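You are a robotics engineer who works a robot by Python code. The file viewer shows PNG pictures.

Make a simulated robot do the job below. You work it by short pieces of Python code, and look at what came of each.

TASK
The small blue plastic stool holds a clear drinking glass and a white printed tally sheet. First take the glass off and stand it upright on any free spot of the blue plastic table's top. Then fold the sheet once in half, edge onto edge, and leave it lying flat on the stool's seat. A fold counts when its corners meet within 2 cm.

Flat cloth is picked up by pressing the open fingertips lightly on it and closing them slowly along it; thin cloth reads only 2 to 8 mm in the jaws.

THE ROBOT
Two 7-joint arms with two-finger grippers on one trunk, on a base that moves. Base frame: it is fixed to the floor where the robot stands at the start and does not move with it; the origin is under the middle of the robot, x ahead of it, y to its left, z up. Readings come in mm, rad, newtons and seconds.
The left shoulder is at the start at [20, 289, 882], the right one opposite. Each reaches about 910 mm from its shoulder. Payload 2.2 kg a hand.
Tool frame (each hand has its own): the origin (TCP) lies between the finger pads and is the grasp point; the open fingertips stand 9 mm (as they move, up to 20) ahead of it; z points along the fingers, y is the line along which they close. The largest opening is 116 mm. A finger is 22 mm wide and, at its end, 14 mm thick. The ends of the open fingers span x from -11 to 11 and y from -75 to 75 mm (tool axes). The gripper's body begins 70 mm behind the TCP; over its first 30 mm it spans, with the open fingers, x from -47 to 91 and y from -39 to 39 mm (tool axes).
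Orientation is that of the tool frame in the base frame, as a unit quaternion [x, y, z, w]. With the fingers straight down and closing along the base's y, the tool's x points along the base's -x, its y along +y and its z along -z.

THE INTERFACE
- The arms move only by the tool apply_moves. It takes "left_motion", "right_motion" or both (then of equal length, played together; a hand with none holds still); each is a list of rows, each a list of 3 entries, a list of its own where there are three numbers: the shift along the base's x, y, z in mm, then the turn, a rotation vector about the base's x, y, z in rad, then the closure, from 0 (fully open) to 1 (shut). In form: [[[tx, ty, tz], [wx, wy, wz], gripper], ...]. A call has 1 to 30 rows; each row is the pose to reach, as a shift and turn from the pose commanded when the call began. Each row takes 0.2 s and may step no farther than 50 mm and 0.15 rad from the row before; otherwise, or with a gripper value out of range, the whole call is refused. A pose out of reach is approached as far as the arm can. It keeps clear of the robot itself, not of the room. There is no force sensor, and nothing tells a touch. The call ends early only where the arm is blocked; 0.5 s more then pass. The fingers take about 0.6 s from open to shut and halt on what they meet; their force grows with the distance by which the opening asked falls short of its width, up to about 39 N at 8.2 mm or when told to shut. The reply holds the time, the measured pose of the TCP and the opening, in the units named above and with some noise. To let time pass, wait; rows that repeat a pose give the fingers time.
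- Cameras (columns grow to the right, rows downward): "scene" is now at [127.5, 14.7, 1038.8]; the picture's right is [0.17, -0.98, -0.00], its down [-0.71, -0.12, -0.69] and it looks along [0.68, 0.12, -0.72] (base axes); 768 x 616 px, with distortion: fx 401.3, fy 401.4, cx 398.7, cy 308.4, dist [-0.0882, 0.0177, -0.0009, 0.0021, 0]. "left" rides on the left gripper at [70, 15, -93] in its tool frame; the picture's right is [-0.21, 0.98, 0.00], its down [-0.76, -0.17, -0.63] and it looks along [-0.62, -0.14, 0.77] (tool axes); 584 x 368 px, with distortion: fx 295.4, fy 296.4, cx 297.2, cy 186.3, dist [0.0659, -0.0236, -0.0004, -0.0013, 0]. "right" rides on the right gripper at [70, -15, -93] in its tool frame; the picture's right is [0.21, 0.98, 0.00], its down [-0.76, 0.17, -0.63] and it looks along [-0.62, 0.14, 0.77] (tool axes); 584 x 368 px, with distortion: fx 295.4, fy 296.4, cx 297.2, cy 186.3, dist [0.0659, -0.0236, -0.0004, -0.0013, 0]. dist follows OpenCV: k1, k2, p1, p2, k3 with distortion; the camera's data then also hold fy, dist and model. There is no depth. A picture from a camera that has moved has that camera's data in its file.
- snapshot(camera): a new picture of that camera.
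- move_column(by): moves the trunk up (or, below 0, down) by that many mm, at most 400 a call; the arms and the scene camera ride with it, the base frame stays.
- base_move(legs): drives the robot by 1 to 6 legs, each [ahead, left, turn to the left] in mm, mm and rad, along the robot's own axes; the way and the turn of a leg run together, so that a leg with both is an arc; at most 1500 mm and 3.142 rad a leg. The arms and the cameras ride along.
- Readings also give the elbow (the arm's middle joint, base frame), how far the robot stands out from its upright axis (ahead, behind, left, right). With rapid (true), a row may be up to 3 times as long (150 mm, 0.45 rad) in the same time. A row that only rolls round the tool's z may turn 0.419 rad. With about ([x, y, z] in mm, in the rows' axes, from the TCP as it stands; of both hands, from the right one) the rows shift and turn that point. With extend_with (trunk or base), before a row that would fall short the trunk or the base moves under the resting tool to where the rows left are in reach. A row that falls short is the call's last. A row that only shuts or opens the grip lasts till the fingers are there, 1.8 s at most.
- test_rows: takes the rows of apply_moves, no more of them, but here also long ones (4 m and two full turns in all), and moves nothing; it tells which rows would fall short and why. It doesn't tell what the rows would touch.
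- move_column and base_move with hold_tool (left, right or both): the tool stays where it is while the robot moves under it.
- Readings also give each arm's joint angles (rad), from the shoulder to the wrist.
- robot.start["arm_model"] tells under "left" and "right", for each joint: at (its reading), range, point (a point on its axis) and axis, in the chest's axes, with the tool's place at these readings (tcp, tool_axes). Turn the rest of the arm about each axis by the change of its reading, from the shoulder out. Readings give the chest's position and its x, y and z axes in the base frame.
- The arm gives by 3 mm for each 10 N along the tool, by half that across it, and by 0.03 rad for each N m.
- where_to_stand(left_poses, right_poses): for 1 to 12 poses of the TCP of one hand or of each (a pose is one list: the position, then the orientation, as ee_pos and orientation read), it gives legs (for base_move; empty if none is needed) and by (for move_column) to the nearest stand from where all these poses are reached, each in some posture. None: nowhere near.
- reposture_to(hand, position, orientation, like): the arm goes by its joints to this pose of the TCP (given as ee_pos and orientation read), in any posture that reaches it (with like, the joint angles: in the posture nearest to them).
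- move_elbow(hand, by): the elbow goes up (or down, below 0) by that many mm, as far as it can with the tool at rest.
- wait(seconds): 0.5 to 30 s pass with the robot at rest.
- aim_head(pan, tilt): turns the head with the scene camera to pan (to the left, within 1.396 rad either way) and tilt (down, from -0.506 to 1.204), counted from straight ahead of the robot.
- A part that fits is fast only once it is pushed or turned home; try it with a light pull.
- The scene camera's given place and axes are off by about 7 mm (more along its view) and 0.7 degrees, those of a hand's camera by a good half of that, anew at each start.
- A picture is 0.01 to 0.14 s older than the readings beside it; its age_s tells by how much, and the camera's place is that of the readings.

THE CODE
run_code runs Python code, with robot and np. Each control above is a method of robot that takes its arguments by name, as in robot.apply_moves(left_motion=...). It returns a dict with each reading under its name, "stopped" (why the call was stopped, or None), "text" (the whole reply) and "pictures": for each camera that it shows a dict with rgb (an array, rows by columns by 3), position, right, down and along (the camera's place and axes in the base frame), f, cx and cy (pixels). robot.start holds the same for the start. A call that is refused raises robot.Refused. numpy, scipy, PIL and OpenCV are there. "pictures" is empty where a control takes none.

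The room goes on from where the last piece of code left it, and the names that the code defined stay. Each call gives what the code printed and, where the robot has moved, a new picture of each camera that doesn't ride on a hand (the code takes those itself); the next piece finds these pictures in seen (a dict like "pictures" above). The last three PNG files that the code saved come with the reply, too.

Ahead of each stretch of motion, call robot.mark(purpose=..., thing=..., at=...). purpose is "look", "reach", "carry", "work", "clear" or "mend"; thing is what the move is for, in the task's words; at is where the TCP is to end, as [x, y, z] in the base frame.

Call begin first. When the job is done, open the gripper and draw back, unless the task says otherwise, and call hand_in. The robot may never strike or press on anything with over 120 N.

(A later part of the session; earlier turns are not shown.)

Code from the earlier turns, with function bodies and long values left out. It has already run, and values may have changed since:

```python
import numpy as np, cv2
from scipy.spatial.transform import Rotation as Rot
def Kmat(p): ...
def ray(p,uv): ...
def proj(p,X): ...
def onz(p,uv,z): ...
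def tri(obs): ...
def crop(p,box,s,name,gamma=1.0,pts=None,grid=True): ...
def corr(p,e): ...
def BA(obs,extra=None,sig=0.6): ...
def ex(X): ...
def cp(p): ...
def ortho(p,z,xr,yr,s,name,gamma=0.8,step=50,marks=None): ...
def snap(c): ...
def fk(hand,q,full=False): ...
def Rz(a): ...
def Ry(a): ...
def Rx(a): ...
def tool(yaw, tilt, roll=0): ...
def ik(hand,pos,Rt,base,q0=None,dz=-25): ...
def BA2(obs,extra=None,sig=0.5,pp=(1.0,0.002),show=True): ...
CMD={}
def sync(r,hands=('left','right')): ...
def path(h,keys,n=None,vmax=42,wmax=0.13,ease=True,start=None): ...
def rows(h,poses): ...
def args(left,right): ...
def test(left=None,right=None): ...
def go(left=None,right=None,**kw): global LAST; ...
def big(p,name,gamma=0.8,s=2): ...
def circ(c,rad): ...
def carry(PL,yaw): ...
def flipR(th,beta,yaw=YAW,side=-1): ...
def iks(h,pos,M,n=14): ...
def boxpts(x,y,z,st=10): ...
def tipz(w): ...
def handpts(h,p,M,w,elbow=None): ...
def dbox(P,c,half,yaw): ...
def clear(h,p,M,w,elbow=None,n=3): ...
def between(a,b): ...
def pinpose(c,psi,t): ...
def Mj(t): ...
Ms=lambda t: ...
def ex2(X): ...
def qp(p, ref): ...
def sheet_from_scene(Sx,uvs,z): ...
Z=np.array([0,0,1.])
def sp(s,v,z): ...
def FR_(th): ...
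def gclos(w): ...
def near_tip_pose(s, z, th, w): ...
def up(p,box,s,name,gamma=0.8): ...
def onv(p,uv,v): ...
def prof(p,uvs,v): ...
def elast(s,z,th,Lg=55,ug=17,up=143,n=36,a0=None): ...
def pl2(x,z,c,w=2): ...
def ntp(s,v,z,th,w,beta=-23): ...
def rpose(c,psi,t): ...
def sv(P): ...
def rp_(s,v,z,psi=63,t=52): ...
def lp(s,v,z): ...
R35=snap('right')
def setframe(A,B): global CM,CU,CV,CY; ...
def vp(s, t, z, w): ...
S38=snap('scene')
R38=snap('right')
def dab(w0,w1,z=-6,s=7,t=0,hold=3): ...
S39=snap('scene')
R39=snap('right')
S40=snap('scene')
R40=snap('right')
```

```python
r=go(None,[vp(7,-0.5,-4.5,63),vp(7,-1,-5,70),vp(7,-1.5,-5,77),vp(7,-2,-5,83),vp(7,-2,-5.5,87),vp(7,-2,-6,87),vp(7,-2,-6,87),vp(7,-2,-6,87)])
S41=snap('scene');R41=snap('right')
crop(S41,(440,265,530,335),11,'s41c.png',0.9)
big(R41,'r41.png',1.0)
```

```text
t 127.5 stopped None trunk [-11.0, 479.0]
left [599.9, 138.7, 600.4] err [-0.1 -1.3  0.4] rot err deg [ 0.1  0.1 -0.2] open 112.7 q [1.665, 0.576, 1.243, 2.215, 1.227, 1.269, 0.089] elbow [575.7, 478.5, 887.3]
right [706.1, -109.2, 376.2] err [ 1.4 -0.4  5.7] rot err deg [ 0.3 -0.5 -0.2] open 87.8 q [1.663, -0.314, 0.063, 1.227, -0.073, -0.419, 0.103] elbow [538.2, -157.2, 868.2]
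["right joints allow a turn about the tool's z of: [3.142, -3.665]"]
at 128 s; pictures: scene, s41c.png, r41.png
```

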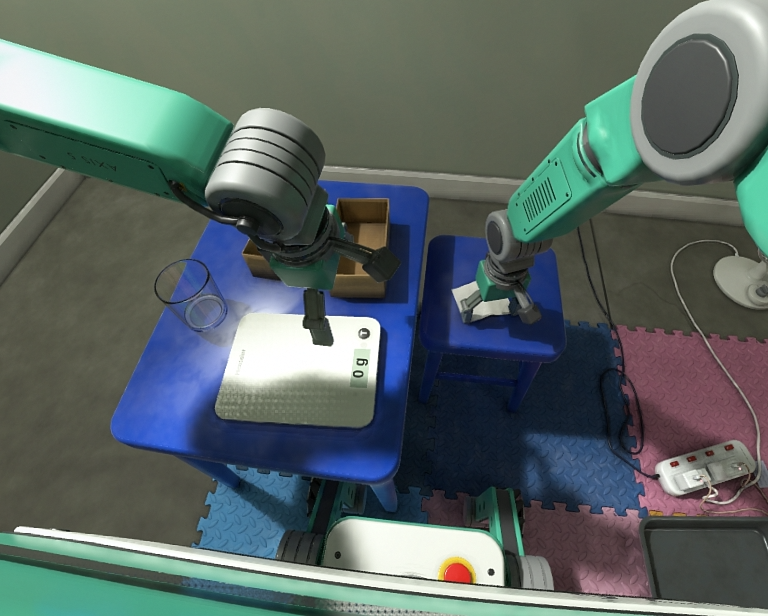

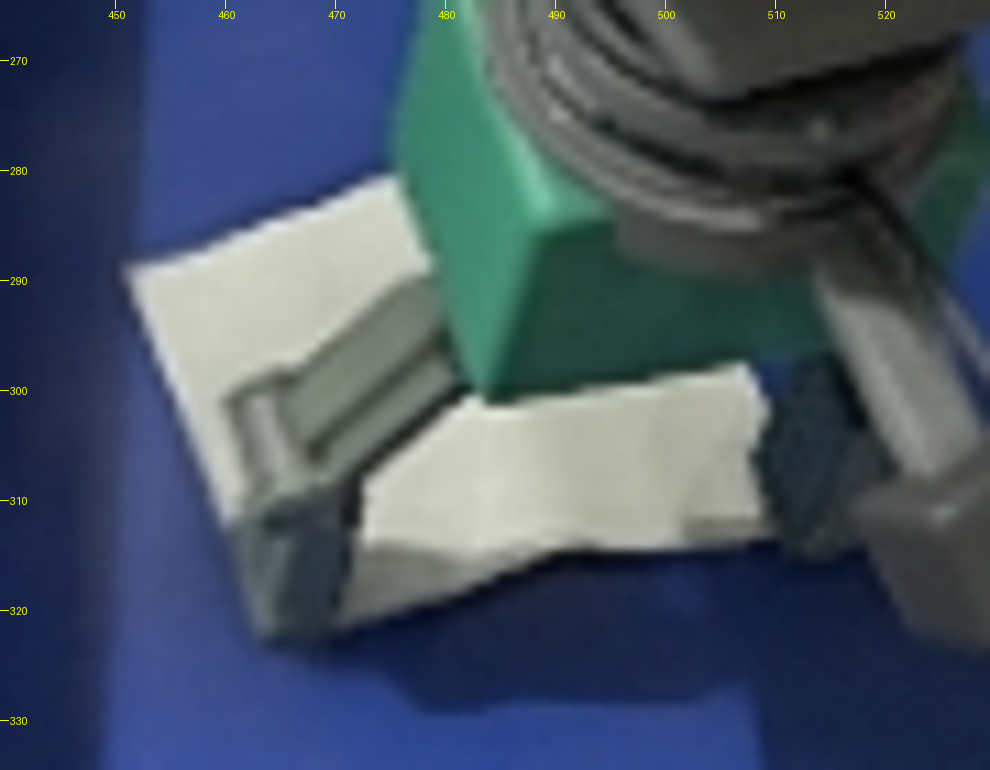

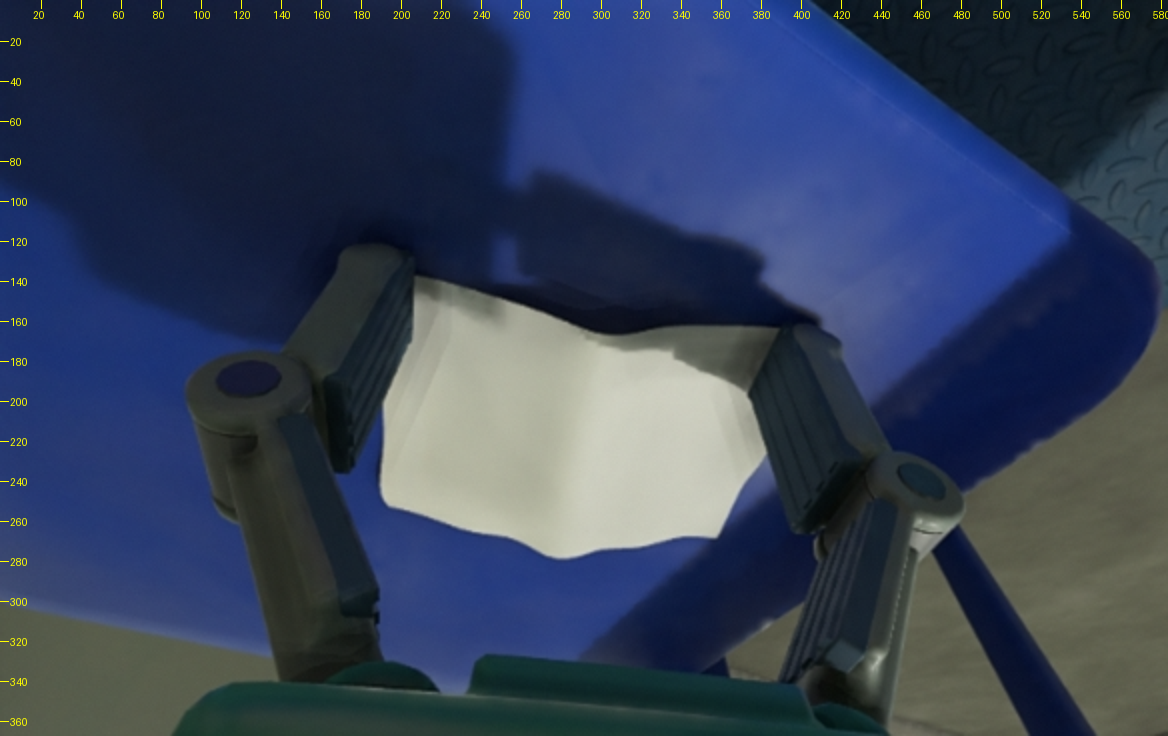

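```python
p,M,_=vp(7,-2,-2.5,87)
rows=[(p,M,0.),(p,M,0.),(p,M,0.),(p+Z*4,M,0.),(p+Z*20,M,0.),(p+Z*40,M,0.),(p+Z*50,M,0.)]
r=go(None,rows)
S42=snap('scene');R42=snap('right')
crop(S42,(440,265,530,335),11,'s42c.png',0.9)
big(R42,'r42.png',1.0)
```

```text
Traceback (most recent call last):
  File "code85", line 4, in <module>
    r=go(None,rows)
  File "code15", line 29, in go
    r=robot.apply_moves(**args(left,right),**kw);LAST=r
                          ~~~~^^^^^^^^^^^^
  File "code15", line 24, in args
    if ps: a[h+'_motion']=rows(h,list(ps)+[ps[-1]]*(n-len(ps)))
                          ~~~~^^^^^^^^^^^^^^^^^^^^^^^^^^^^^^^^^
TypeError: 'list' object is not callable
at 128 s; pictures: none, as the robot has not moved
```

```python
def rows(h,poses):
    p0,M0,_=CMD[h]
    return [[(p-p0).round(2).tolist(),Rot.from_matrix(M@M0.T).as_rotvec().round(4).tolist(),round(float(g),4)] for p,M,g in poses]
p,M,_=vp(7,-2,-2.5,87)
PP=[(p,M,0.),(p,M,0.),(p,M,0.),(p+Z*4,M,0.),(p+Z*20,M,0.),(p+Z*40,M,0.),(p+Z*50,M,0.)]
r=go(None,PP)
S42=snap('scene');R42=snap('right')
crop(S42,(440,265,530,335),11,'s42c.png',0.9)
big(R42,'r42.png',1.0)
```

```text
t 129.3 stopped None trunk [-11.0, 479.0]
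left [600.4, 138.6, 600.1] err [ 0.4 -1.4  0.1] rot err deg [ 0.1  0.1 -0.2] open 112.7 q [1.667, 0.576, 1.244, 2.218, 1.227, 1.269, 0.091] elbow [579.9, 480.9, 886.8]
right [703.5, -108.9, 424.2] err [-1.2 -0.1  0.2] rot err deg [ 0.2 -0.1  0.3] open 114.3 q [1.803, -0.309, 0.105, 1.354, -0.066, -0.433, 0.093] elbow [537.9, -158.1, 914.5]
["right joints allow a turn about the tool's z of: [0.698, -3.84]"]
at 130 s; pictures: scene, s42c.png, r42.png
```

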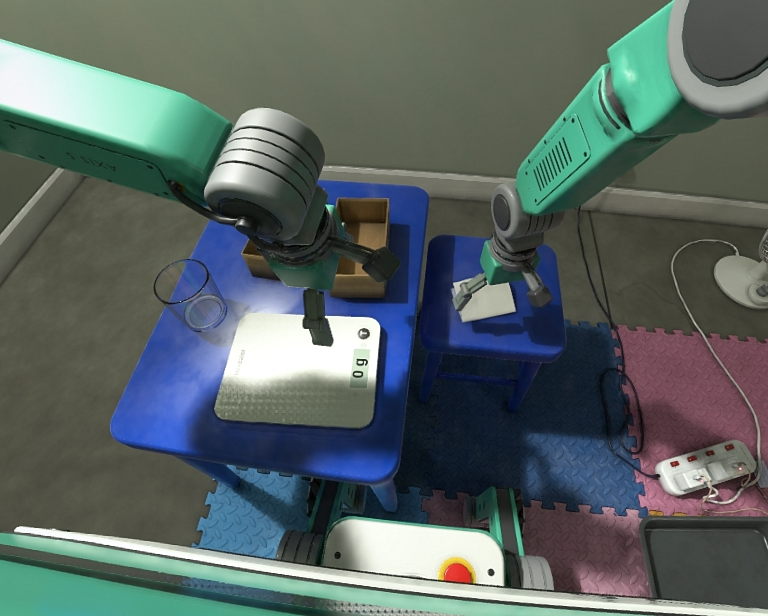

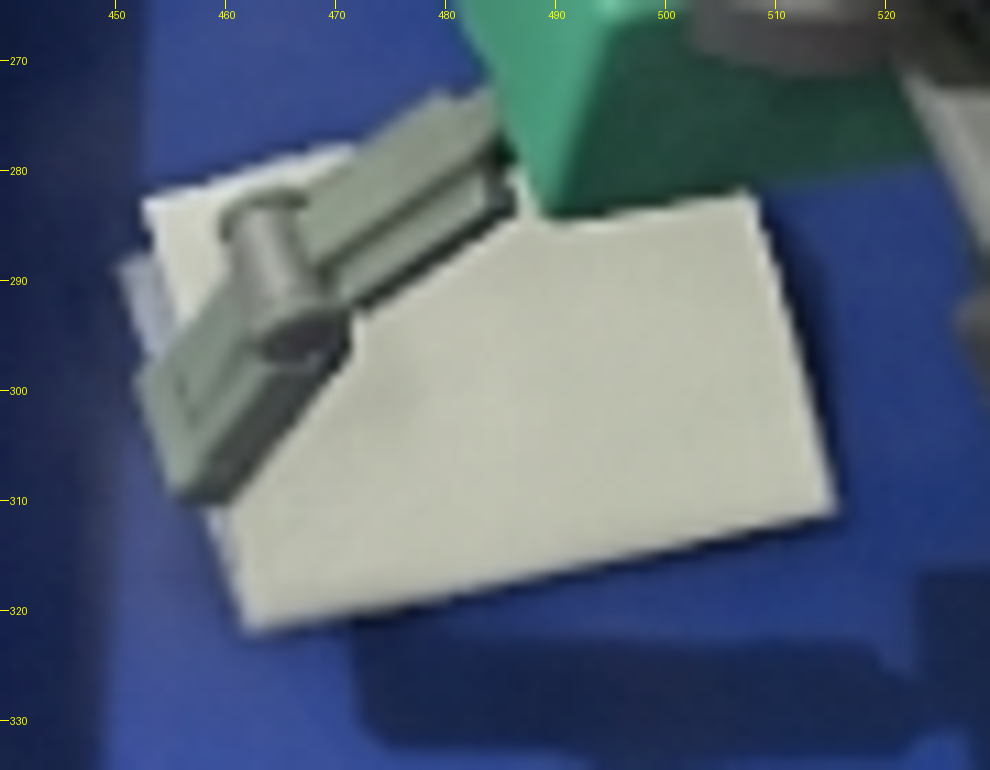

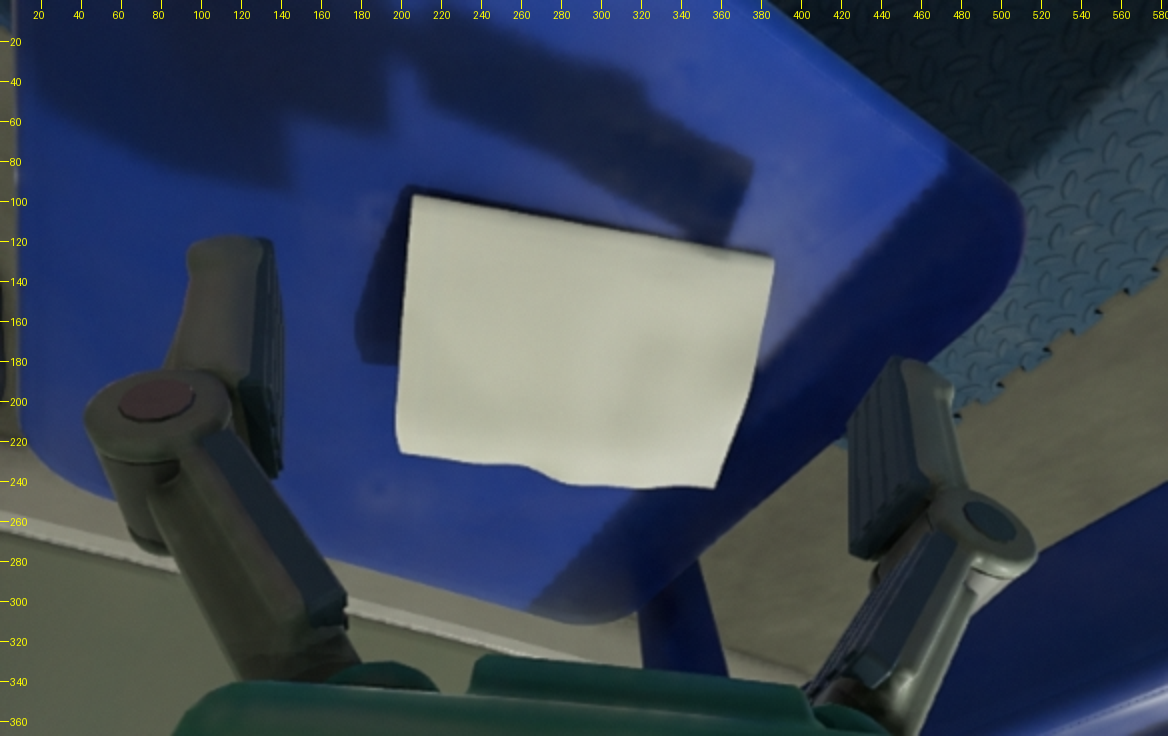

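```python
print('top L',tri([(cp(R42),(356.5,243)),(cp(S42),(452.4,282.8))]))
print('crease L',tri([(cp(R42),(386.5,129)),(cp(S42),(461.8,322.3))]))
print('crease R',tri([(cp(R42),(206,96.5)),(cp(S42),(515.6,311.2))]))
print('low L',[onz(cp(S42),(450,288.5),z) for z in (361,365,369)])
print('top R',[onz(cp(R42),(200,225),z) for z in (380,390,400)])
crop(R42,(170,80,400,260),5,'r42c.png',0.8)
S43=snap('scene');R43=snap('right')
crop(R43,(170,80,400,260),5,'r43c.png',0.8)
```

```text
top L (array([757.6, -43.2, 393. ]), [array([ 0.2, -0.3]), array([ 0. , -0.1])])
crease L (array([689.3, -58. , 365. ]), [array([ 0.3, -1.9]), array([-0.2, -0.6])])
crease R (array([ 706. , -157.4,  375.5]), [array([-0.6, -2.5]), array([-0.3, -0.5])])
low L [array([767. , -42.4, 361. ]), array([764.2, -41.9, 365. ]), array([761.4, -41.3, 369. ])]
top R [array([ 795.1, -140.6,  380. ]), array([ 783.7, -140.5,  390. ]), array([ 772.4, -140.5,  400. ])]
at 130 s; pictures: r42c.png, r43c.png
```

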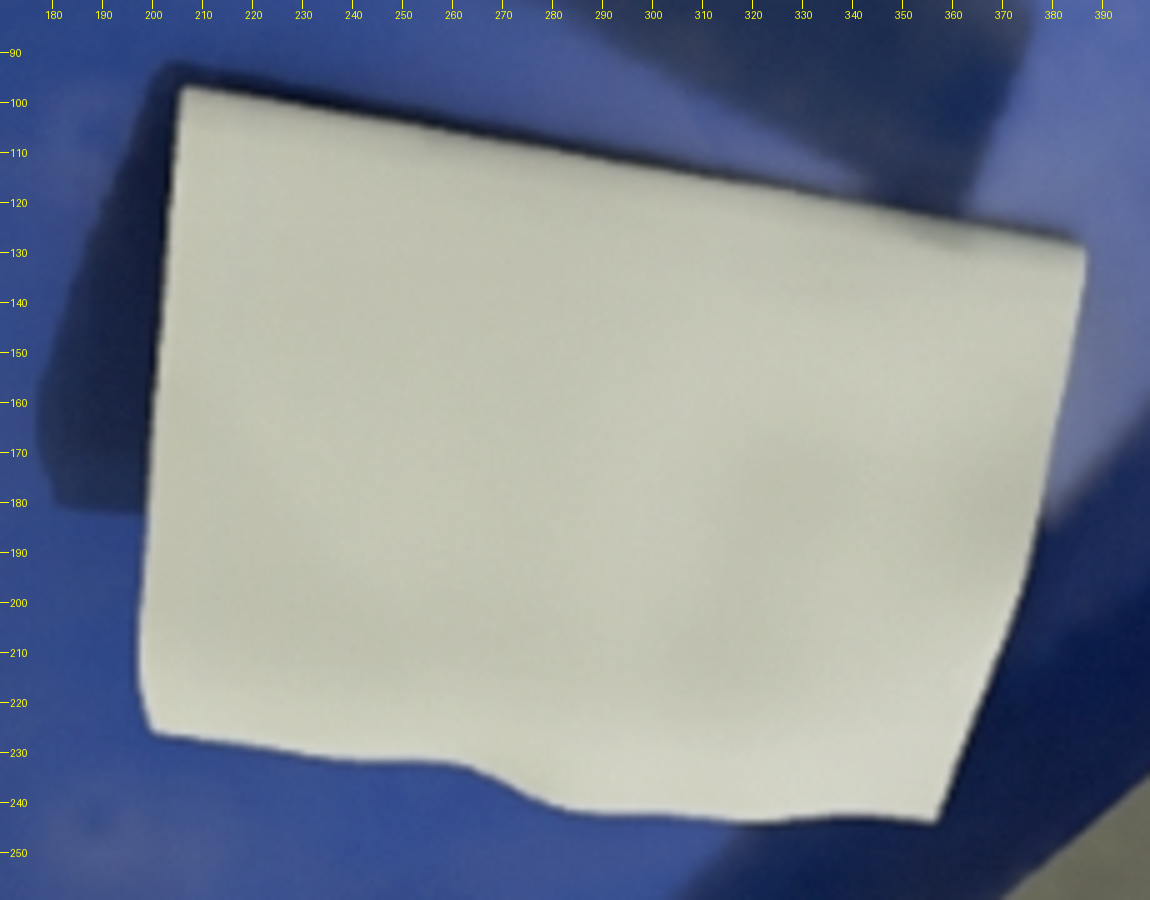

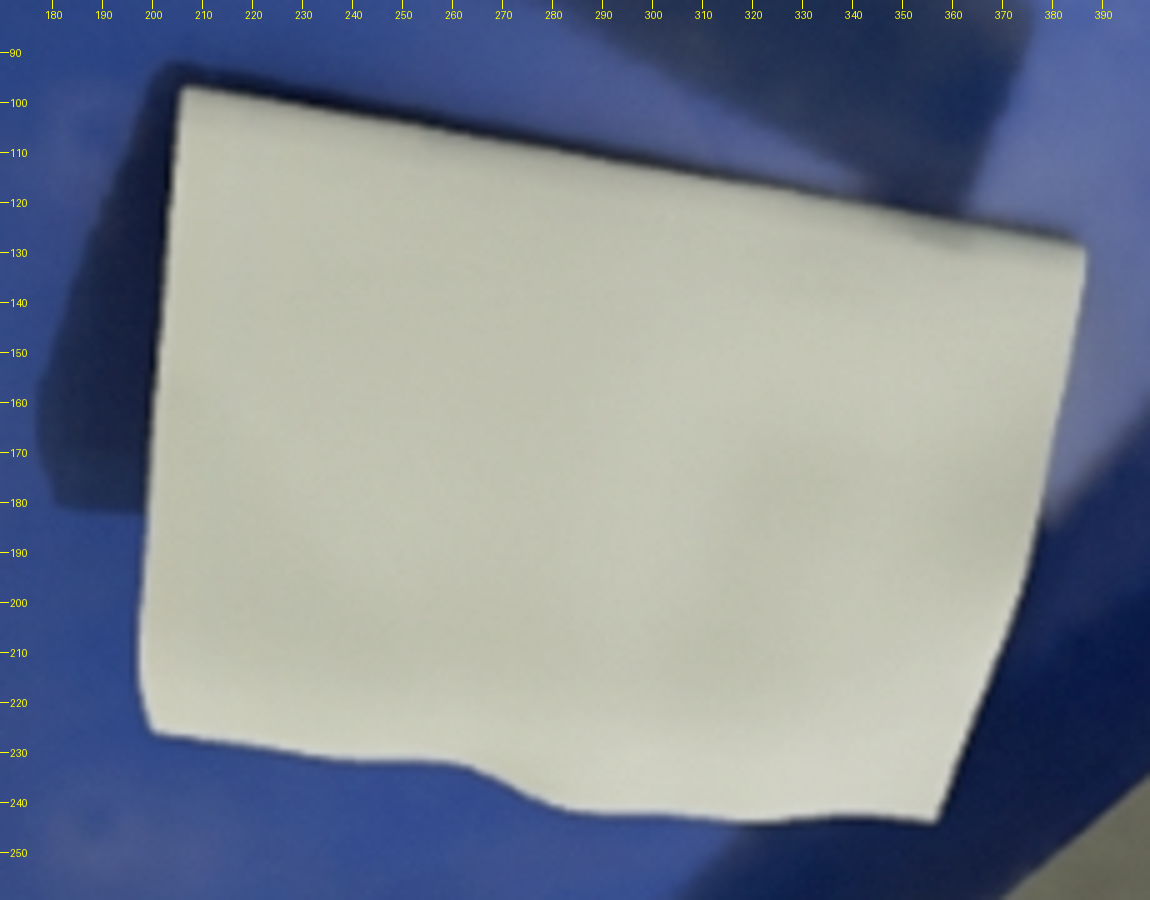

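```python
def onpl(p,uv,P0,n):
    o,d=ray(p,uv);return o+d*((P0-o)@n)/(d@n)
Pr=CM-52*CV
uvs=[(175,116.7),(200,117.7),(220,119),(240,121),(255,122.5),(263,124),(270,126.5),(277,130),(281,135),(270,136.5),(253,140),(232,145),(222,147.5),(205,151),(195,152.5),(183.5,153)]
for off in (-50,-52,-54):
    P=np.array([onpl(cp(R35),uv,CM+off*CV,CV) for uv in uvs]);Q=np.c_[(P-CM)@CU,P[:,2]-362]
    d=np.diff(Q,axis=0);print(off);print(np.c_[Q[1:],np.cumsum(np.linalg.norm(d,axis=1)),np.degrees(np.arctan2(d[:,1],-d[:,0]))%360],Q[0])
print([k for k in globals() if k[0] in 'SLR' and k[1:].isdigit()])
```

```text
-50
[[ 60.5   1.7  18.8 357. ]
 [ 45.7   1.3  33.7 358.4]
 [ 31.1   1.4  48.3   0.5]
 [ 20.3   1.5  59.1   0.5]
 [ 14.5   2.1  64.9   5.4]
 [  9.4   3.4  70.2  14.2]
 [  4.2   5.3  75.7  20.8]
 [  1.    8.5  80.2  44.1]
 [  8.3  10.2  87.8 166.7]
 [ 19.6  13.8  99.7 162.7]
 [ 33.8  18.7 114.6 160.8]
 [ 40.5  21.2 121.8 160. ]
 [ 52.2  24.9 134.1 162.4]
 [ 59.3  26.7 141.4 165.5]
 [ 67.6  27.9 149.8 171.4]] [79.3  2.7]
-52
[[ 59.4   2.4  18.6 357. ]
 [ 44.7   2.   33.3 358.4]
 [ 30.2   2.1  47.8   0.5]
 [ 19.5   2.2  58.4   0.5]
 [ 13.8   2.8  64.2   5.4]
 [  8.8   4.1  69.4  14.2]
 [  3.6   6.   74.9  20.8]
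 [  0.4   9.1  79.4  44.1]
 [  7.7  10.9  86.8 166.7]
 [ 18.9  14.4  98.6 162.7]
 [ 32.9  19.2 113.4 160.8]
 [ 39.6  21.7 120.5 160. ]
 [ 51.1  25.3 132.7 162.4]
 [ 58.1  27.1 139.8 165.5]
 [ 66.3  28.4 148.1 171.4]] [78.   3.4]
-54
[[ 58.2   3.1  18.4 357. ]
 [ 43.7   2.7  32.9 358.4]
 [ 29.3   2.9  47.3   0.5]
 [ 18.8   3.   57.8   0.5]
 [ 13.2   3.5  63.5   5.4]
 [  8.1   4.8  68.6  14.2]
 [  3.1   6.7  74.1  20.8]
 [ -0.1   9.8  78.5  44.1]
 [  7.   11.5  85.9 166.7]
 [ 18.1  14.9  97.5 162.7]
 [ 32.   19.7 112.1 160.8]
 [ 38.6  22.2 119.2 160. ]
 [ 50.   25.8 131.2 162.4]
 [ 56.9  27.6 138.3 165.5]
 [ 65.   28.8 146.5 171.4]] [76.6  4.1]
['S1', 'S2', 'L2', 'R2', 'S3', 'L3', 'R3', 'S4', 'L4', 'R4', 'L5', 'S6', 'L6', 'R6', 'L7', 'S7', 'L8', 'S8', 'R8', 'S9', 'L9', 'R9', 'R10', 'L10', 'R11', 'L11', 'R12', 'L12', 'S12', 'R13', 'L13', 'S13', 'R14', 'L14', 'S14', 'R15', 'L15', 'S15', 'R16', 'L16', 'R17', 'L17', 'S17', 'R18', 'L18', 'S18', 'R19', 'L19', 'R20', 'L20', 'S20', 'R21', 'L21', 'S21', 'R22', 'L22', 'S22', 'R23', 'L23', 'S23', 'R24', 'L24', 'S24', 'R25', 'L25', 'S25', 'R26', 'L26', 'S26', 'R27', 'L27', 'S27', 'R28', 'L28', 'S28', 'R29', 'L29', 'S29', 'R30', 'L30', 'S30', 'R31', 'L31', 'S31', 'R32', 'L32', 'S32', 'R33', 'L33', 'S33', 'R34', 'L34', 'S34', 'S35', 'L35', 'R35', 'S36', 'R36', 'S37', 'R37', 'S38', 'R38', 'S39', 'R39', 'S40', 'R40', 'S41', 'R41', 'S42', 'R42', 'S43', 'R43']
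at 130 s; pictures: none, as the robot has not moved
```

```python
from PIL import Image,ImageDraw
def sheetimg(names,box,sc,fn,cols=4,gamma=0.9):
    ims=[]
    for n in names:
        a=globals()[n]['rgb'];im=Image.fromarray((255*(a/255.)**gamma).astype('uint8')).crop(box).resize((int((box[2]-box[0])*sc),int((box[3]-box[1])*sc)),Image.BICUBIC)
        ImageDraw.Draw(im).text((4,4),n,fill=(255,255,0));ims.append(im)
    w,h=ims[0].size;o=Image.new('RGB',(w*cols,h*((len(ims)+cols-1)//cols)))
    for i,im in enumerate(ims): o.paste(im,(w*(i%cols),h*(i//cols)))
    o.save(fn)
sheetimg(['R%d'%i for i in range(19,35)],(100,20,460,260),1.1,'rs.png')
sheetimg(['L%d'%i for i in range(19,35)],(100,0,500,260),1.0,'ls.png')
sheetimg(['S%d'%i for i in range(20,36)],(430,265,550,365),3.2,'ss.png')
```

```text
at 130 s; pictures: rs.png, ls.png, ss.png
```

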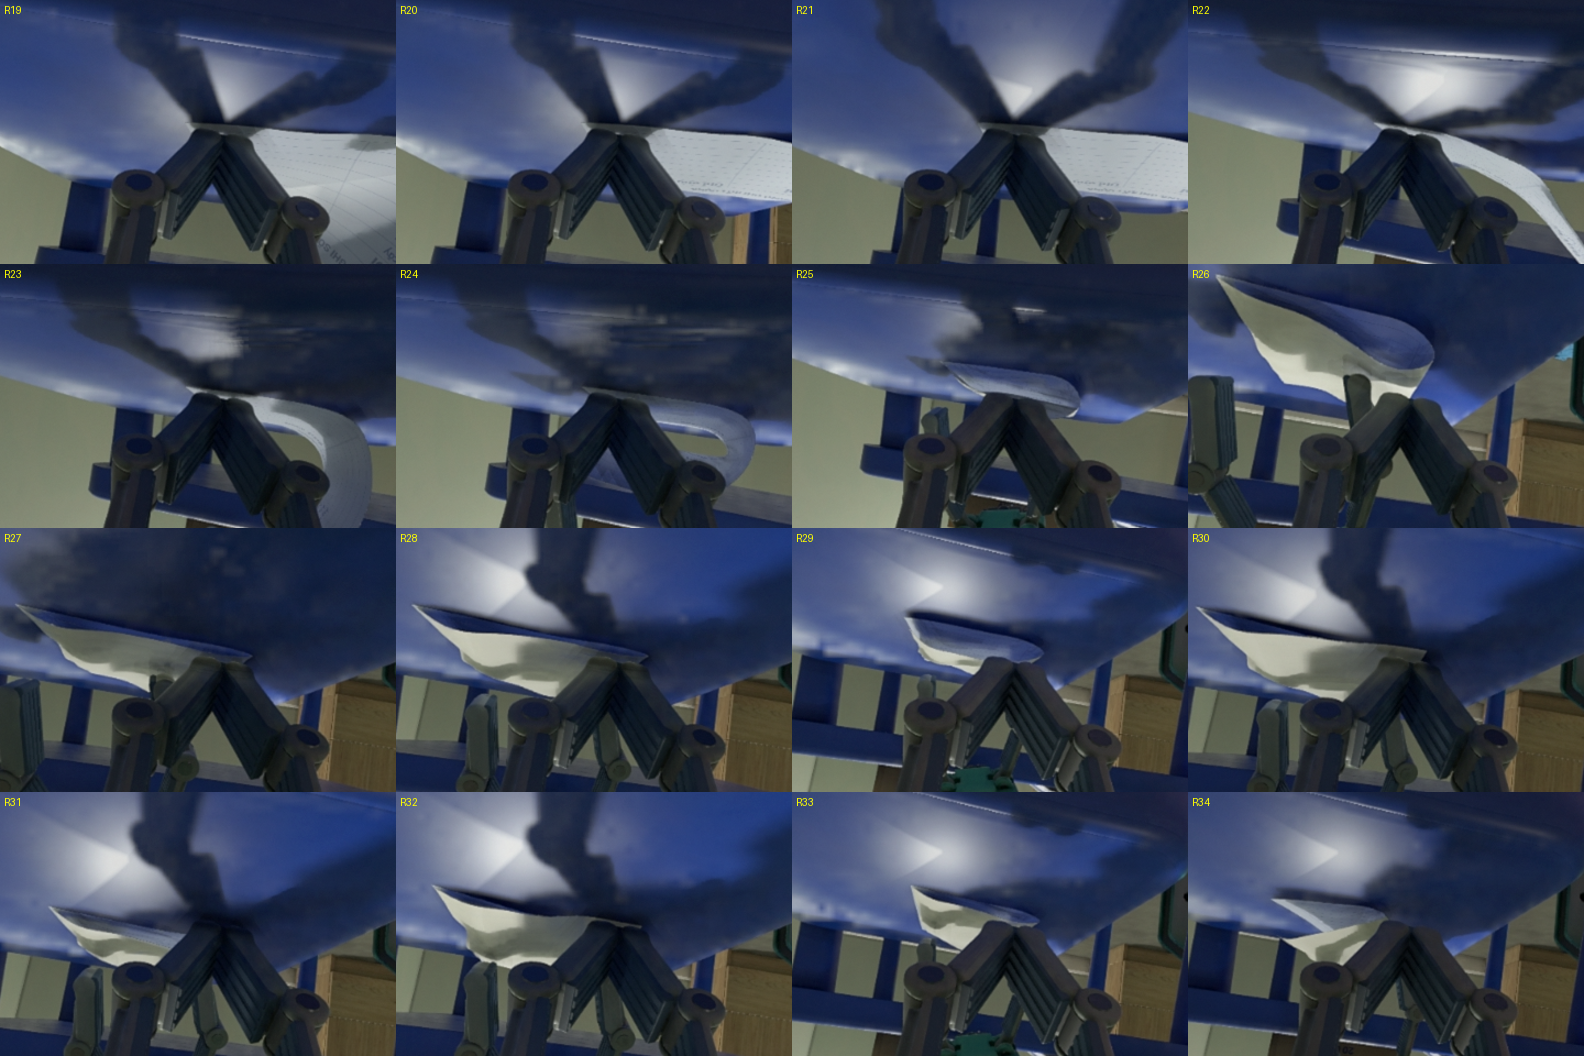

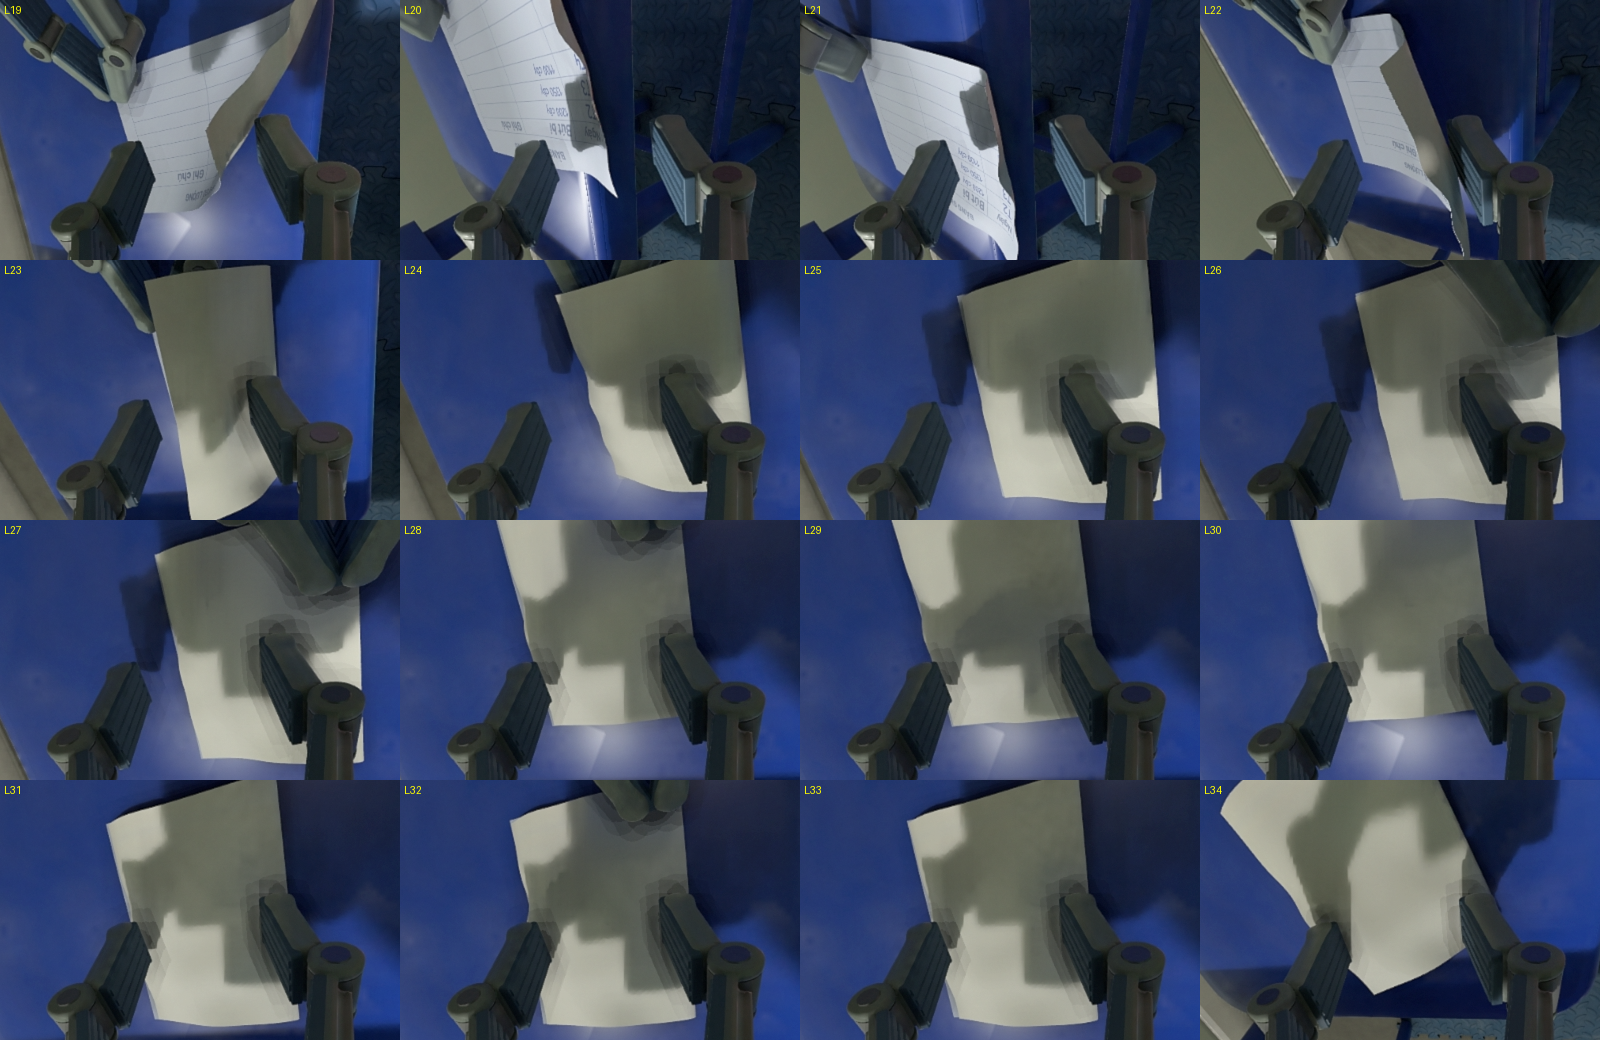

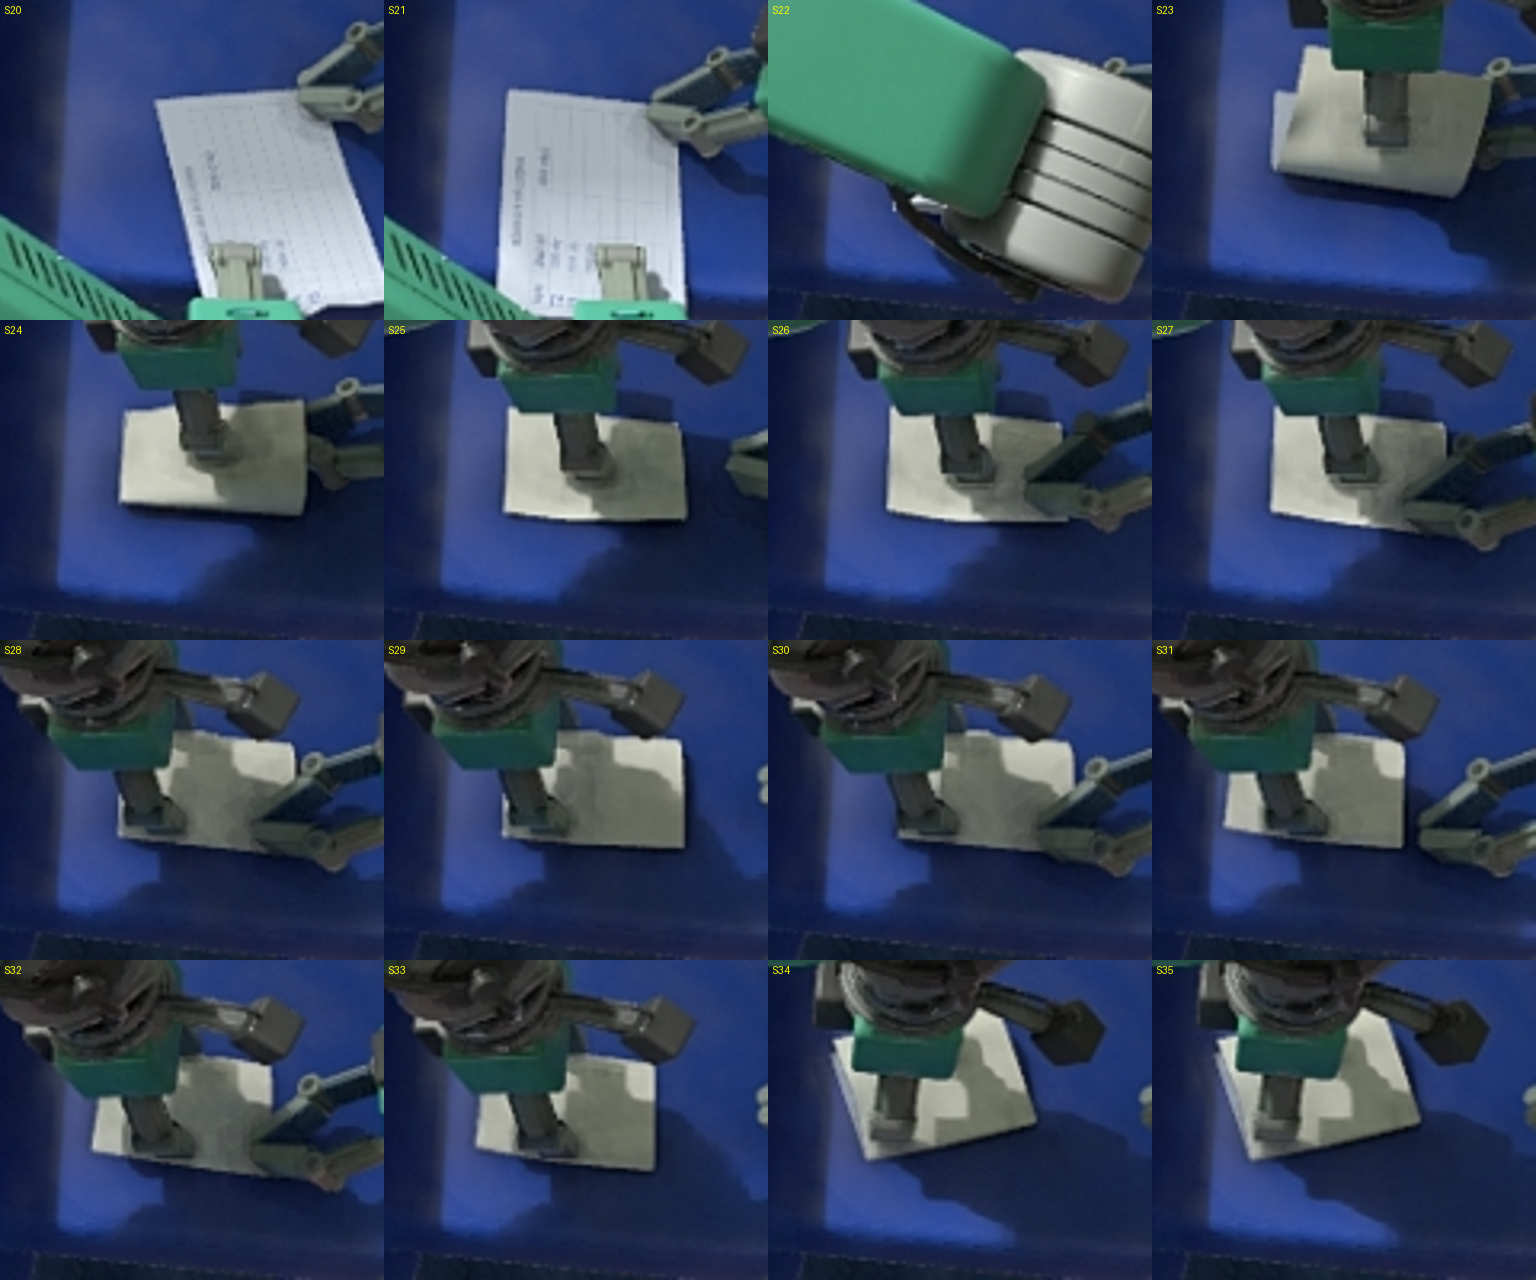

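```python
sheetimg(['R26','R27','R28','R30','R32','R33'],(210,60,350,150),5.5,'rs.png',cols=2,gamma=0.7)
sheetimg(['R25','R29','R31','R33'],(130,80,370,170),3.3,'rs2.png',cols=2,gamma=0.7)
```

```text
at 130 s; pictures: rs.png, rs2.png
```

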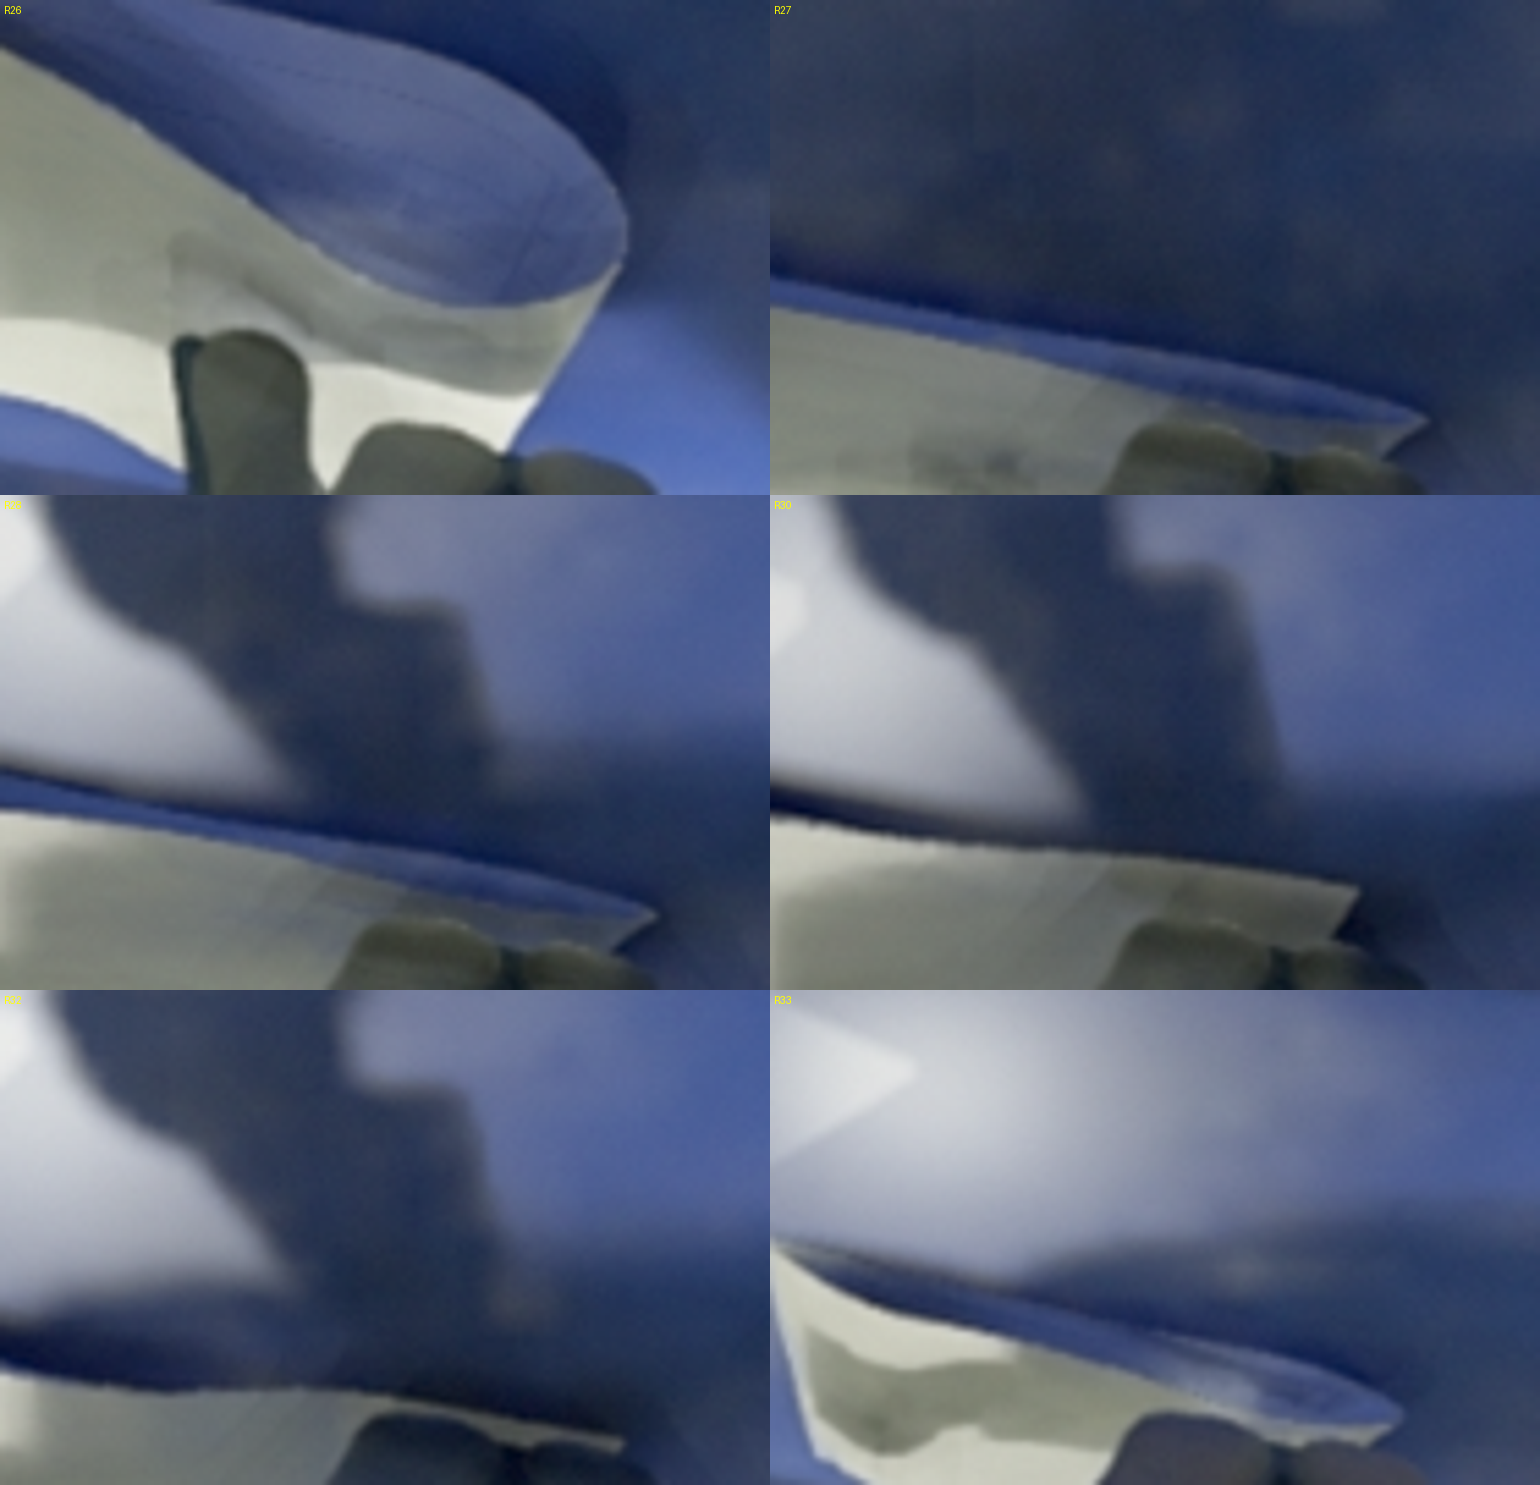

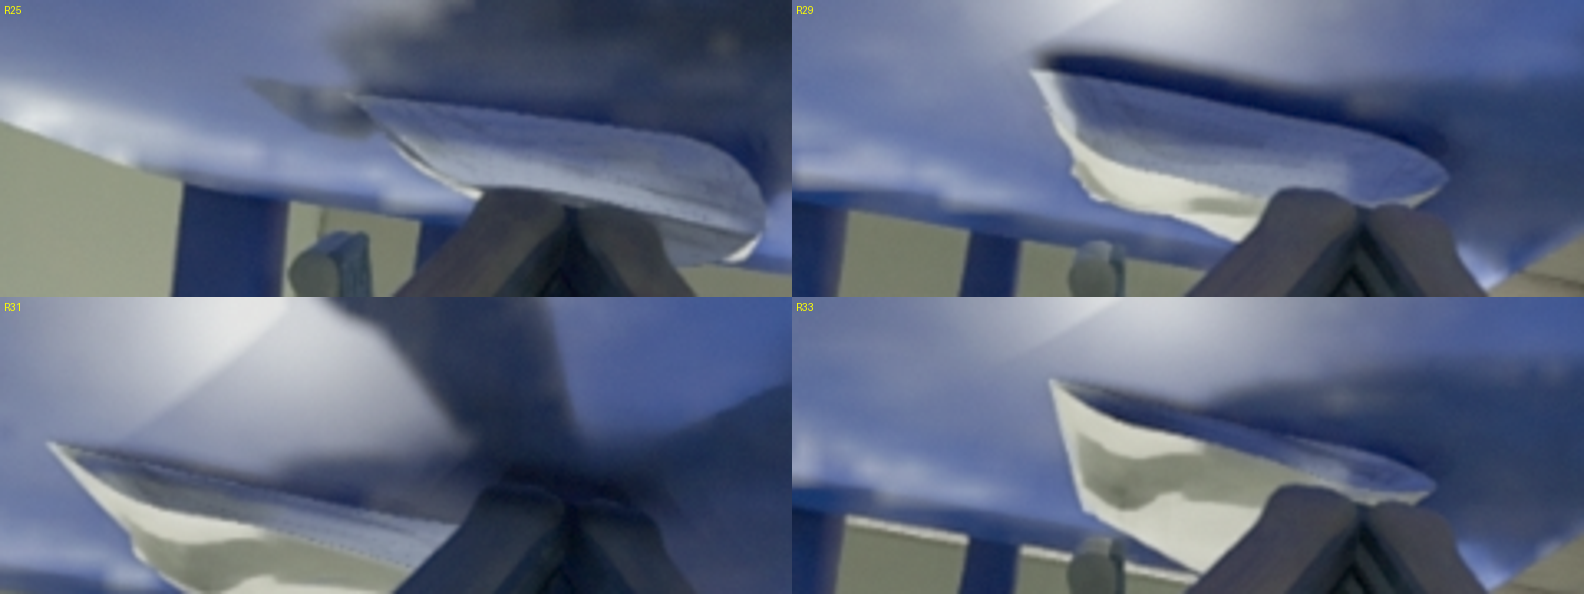

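```python
setframe(np.array([689,-57.8,362.]),np.array([708,-158.5,362.]))
robot.mark(purpose='work',thing='white printed tally sheet',at=[float(x) for x in vp(35,0,-1,44)[0]])
PP=[vp(14,-1,48,44),vp(22,0,46,44),vp(29,0,44,44),vp(33,0,40,44),vp(35,0,34,44),vp(35,0,26,44),vp(35,0,17,44),vp(35,0,8,44),vp(35,0,1,44),vp(35,0,-4,44)]
test(None,PP)
r=go(None,PP)
S44=snap('scene');R44=snap('right')
crop(S44,(440,265,530,335),11,'s44c.png',0.9)
big(R44,'r44.png',1.0)
```

```text
yaw 10.684912400002718 mid [ 698.5 -108.2  362. ] len 102.47677785722968
every row is in reach
t 131.9 stopped None trunk [-11.0, 479.0]
left [599.8, 138.7, 600.6] err [-0.2 -1.3  0.6] rot err deg [ 0.1  0.1 -0.2] open 112.7 q [1.665, 0.576, 1.243, 2.217, 1.227, 1.269, 0.091] elbow [579.9, 480.9, 886.8]
right [732.5, -102.4, 381.6] err [-0.4 -0.7  4.6] rot err deg [ 0.1 -0.1  0.2] open 43.7 q [1.625, -0.316, 0.059, 1.087, -0.079, -0.529, 0.094] elbow [540.6, -158.8, 855.3]
["right joints allow a turn about the tool's z of: [3.142, -3.665]"]
at 132 s; pictures: scene, s44c.png, r44.png
```

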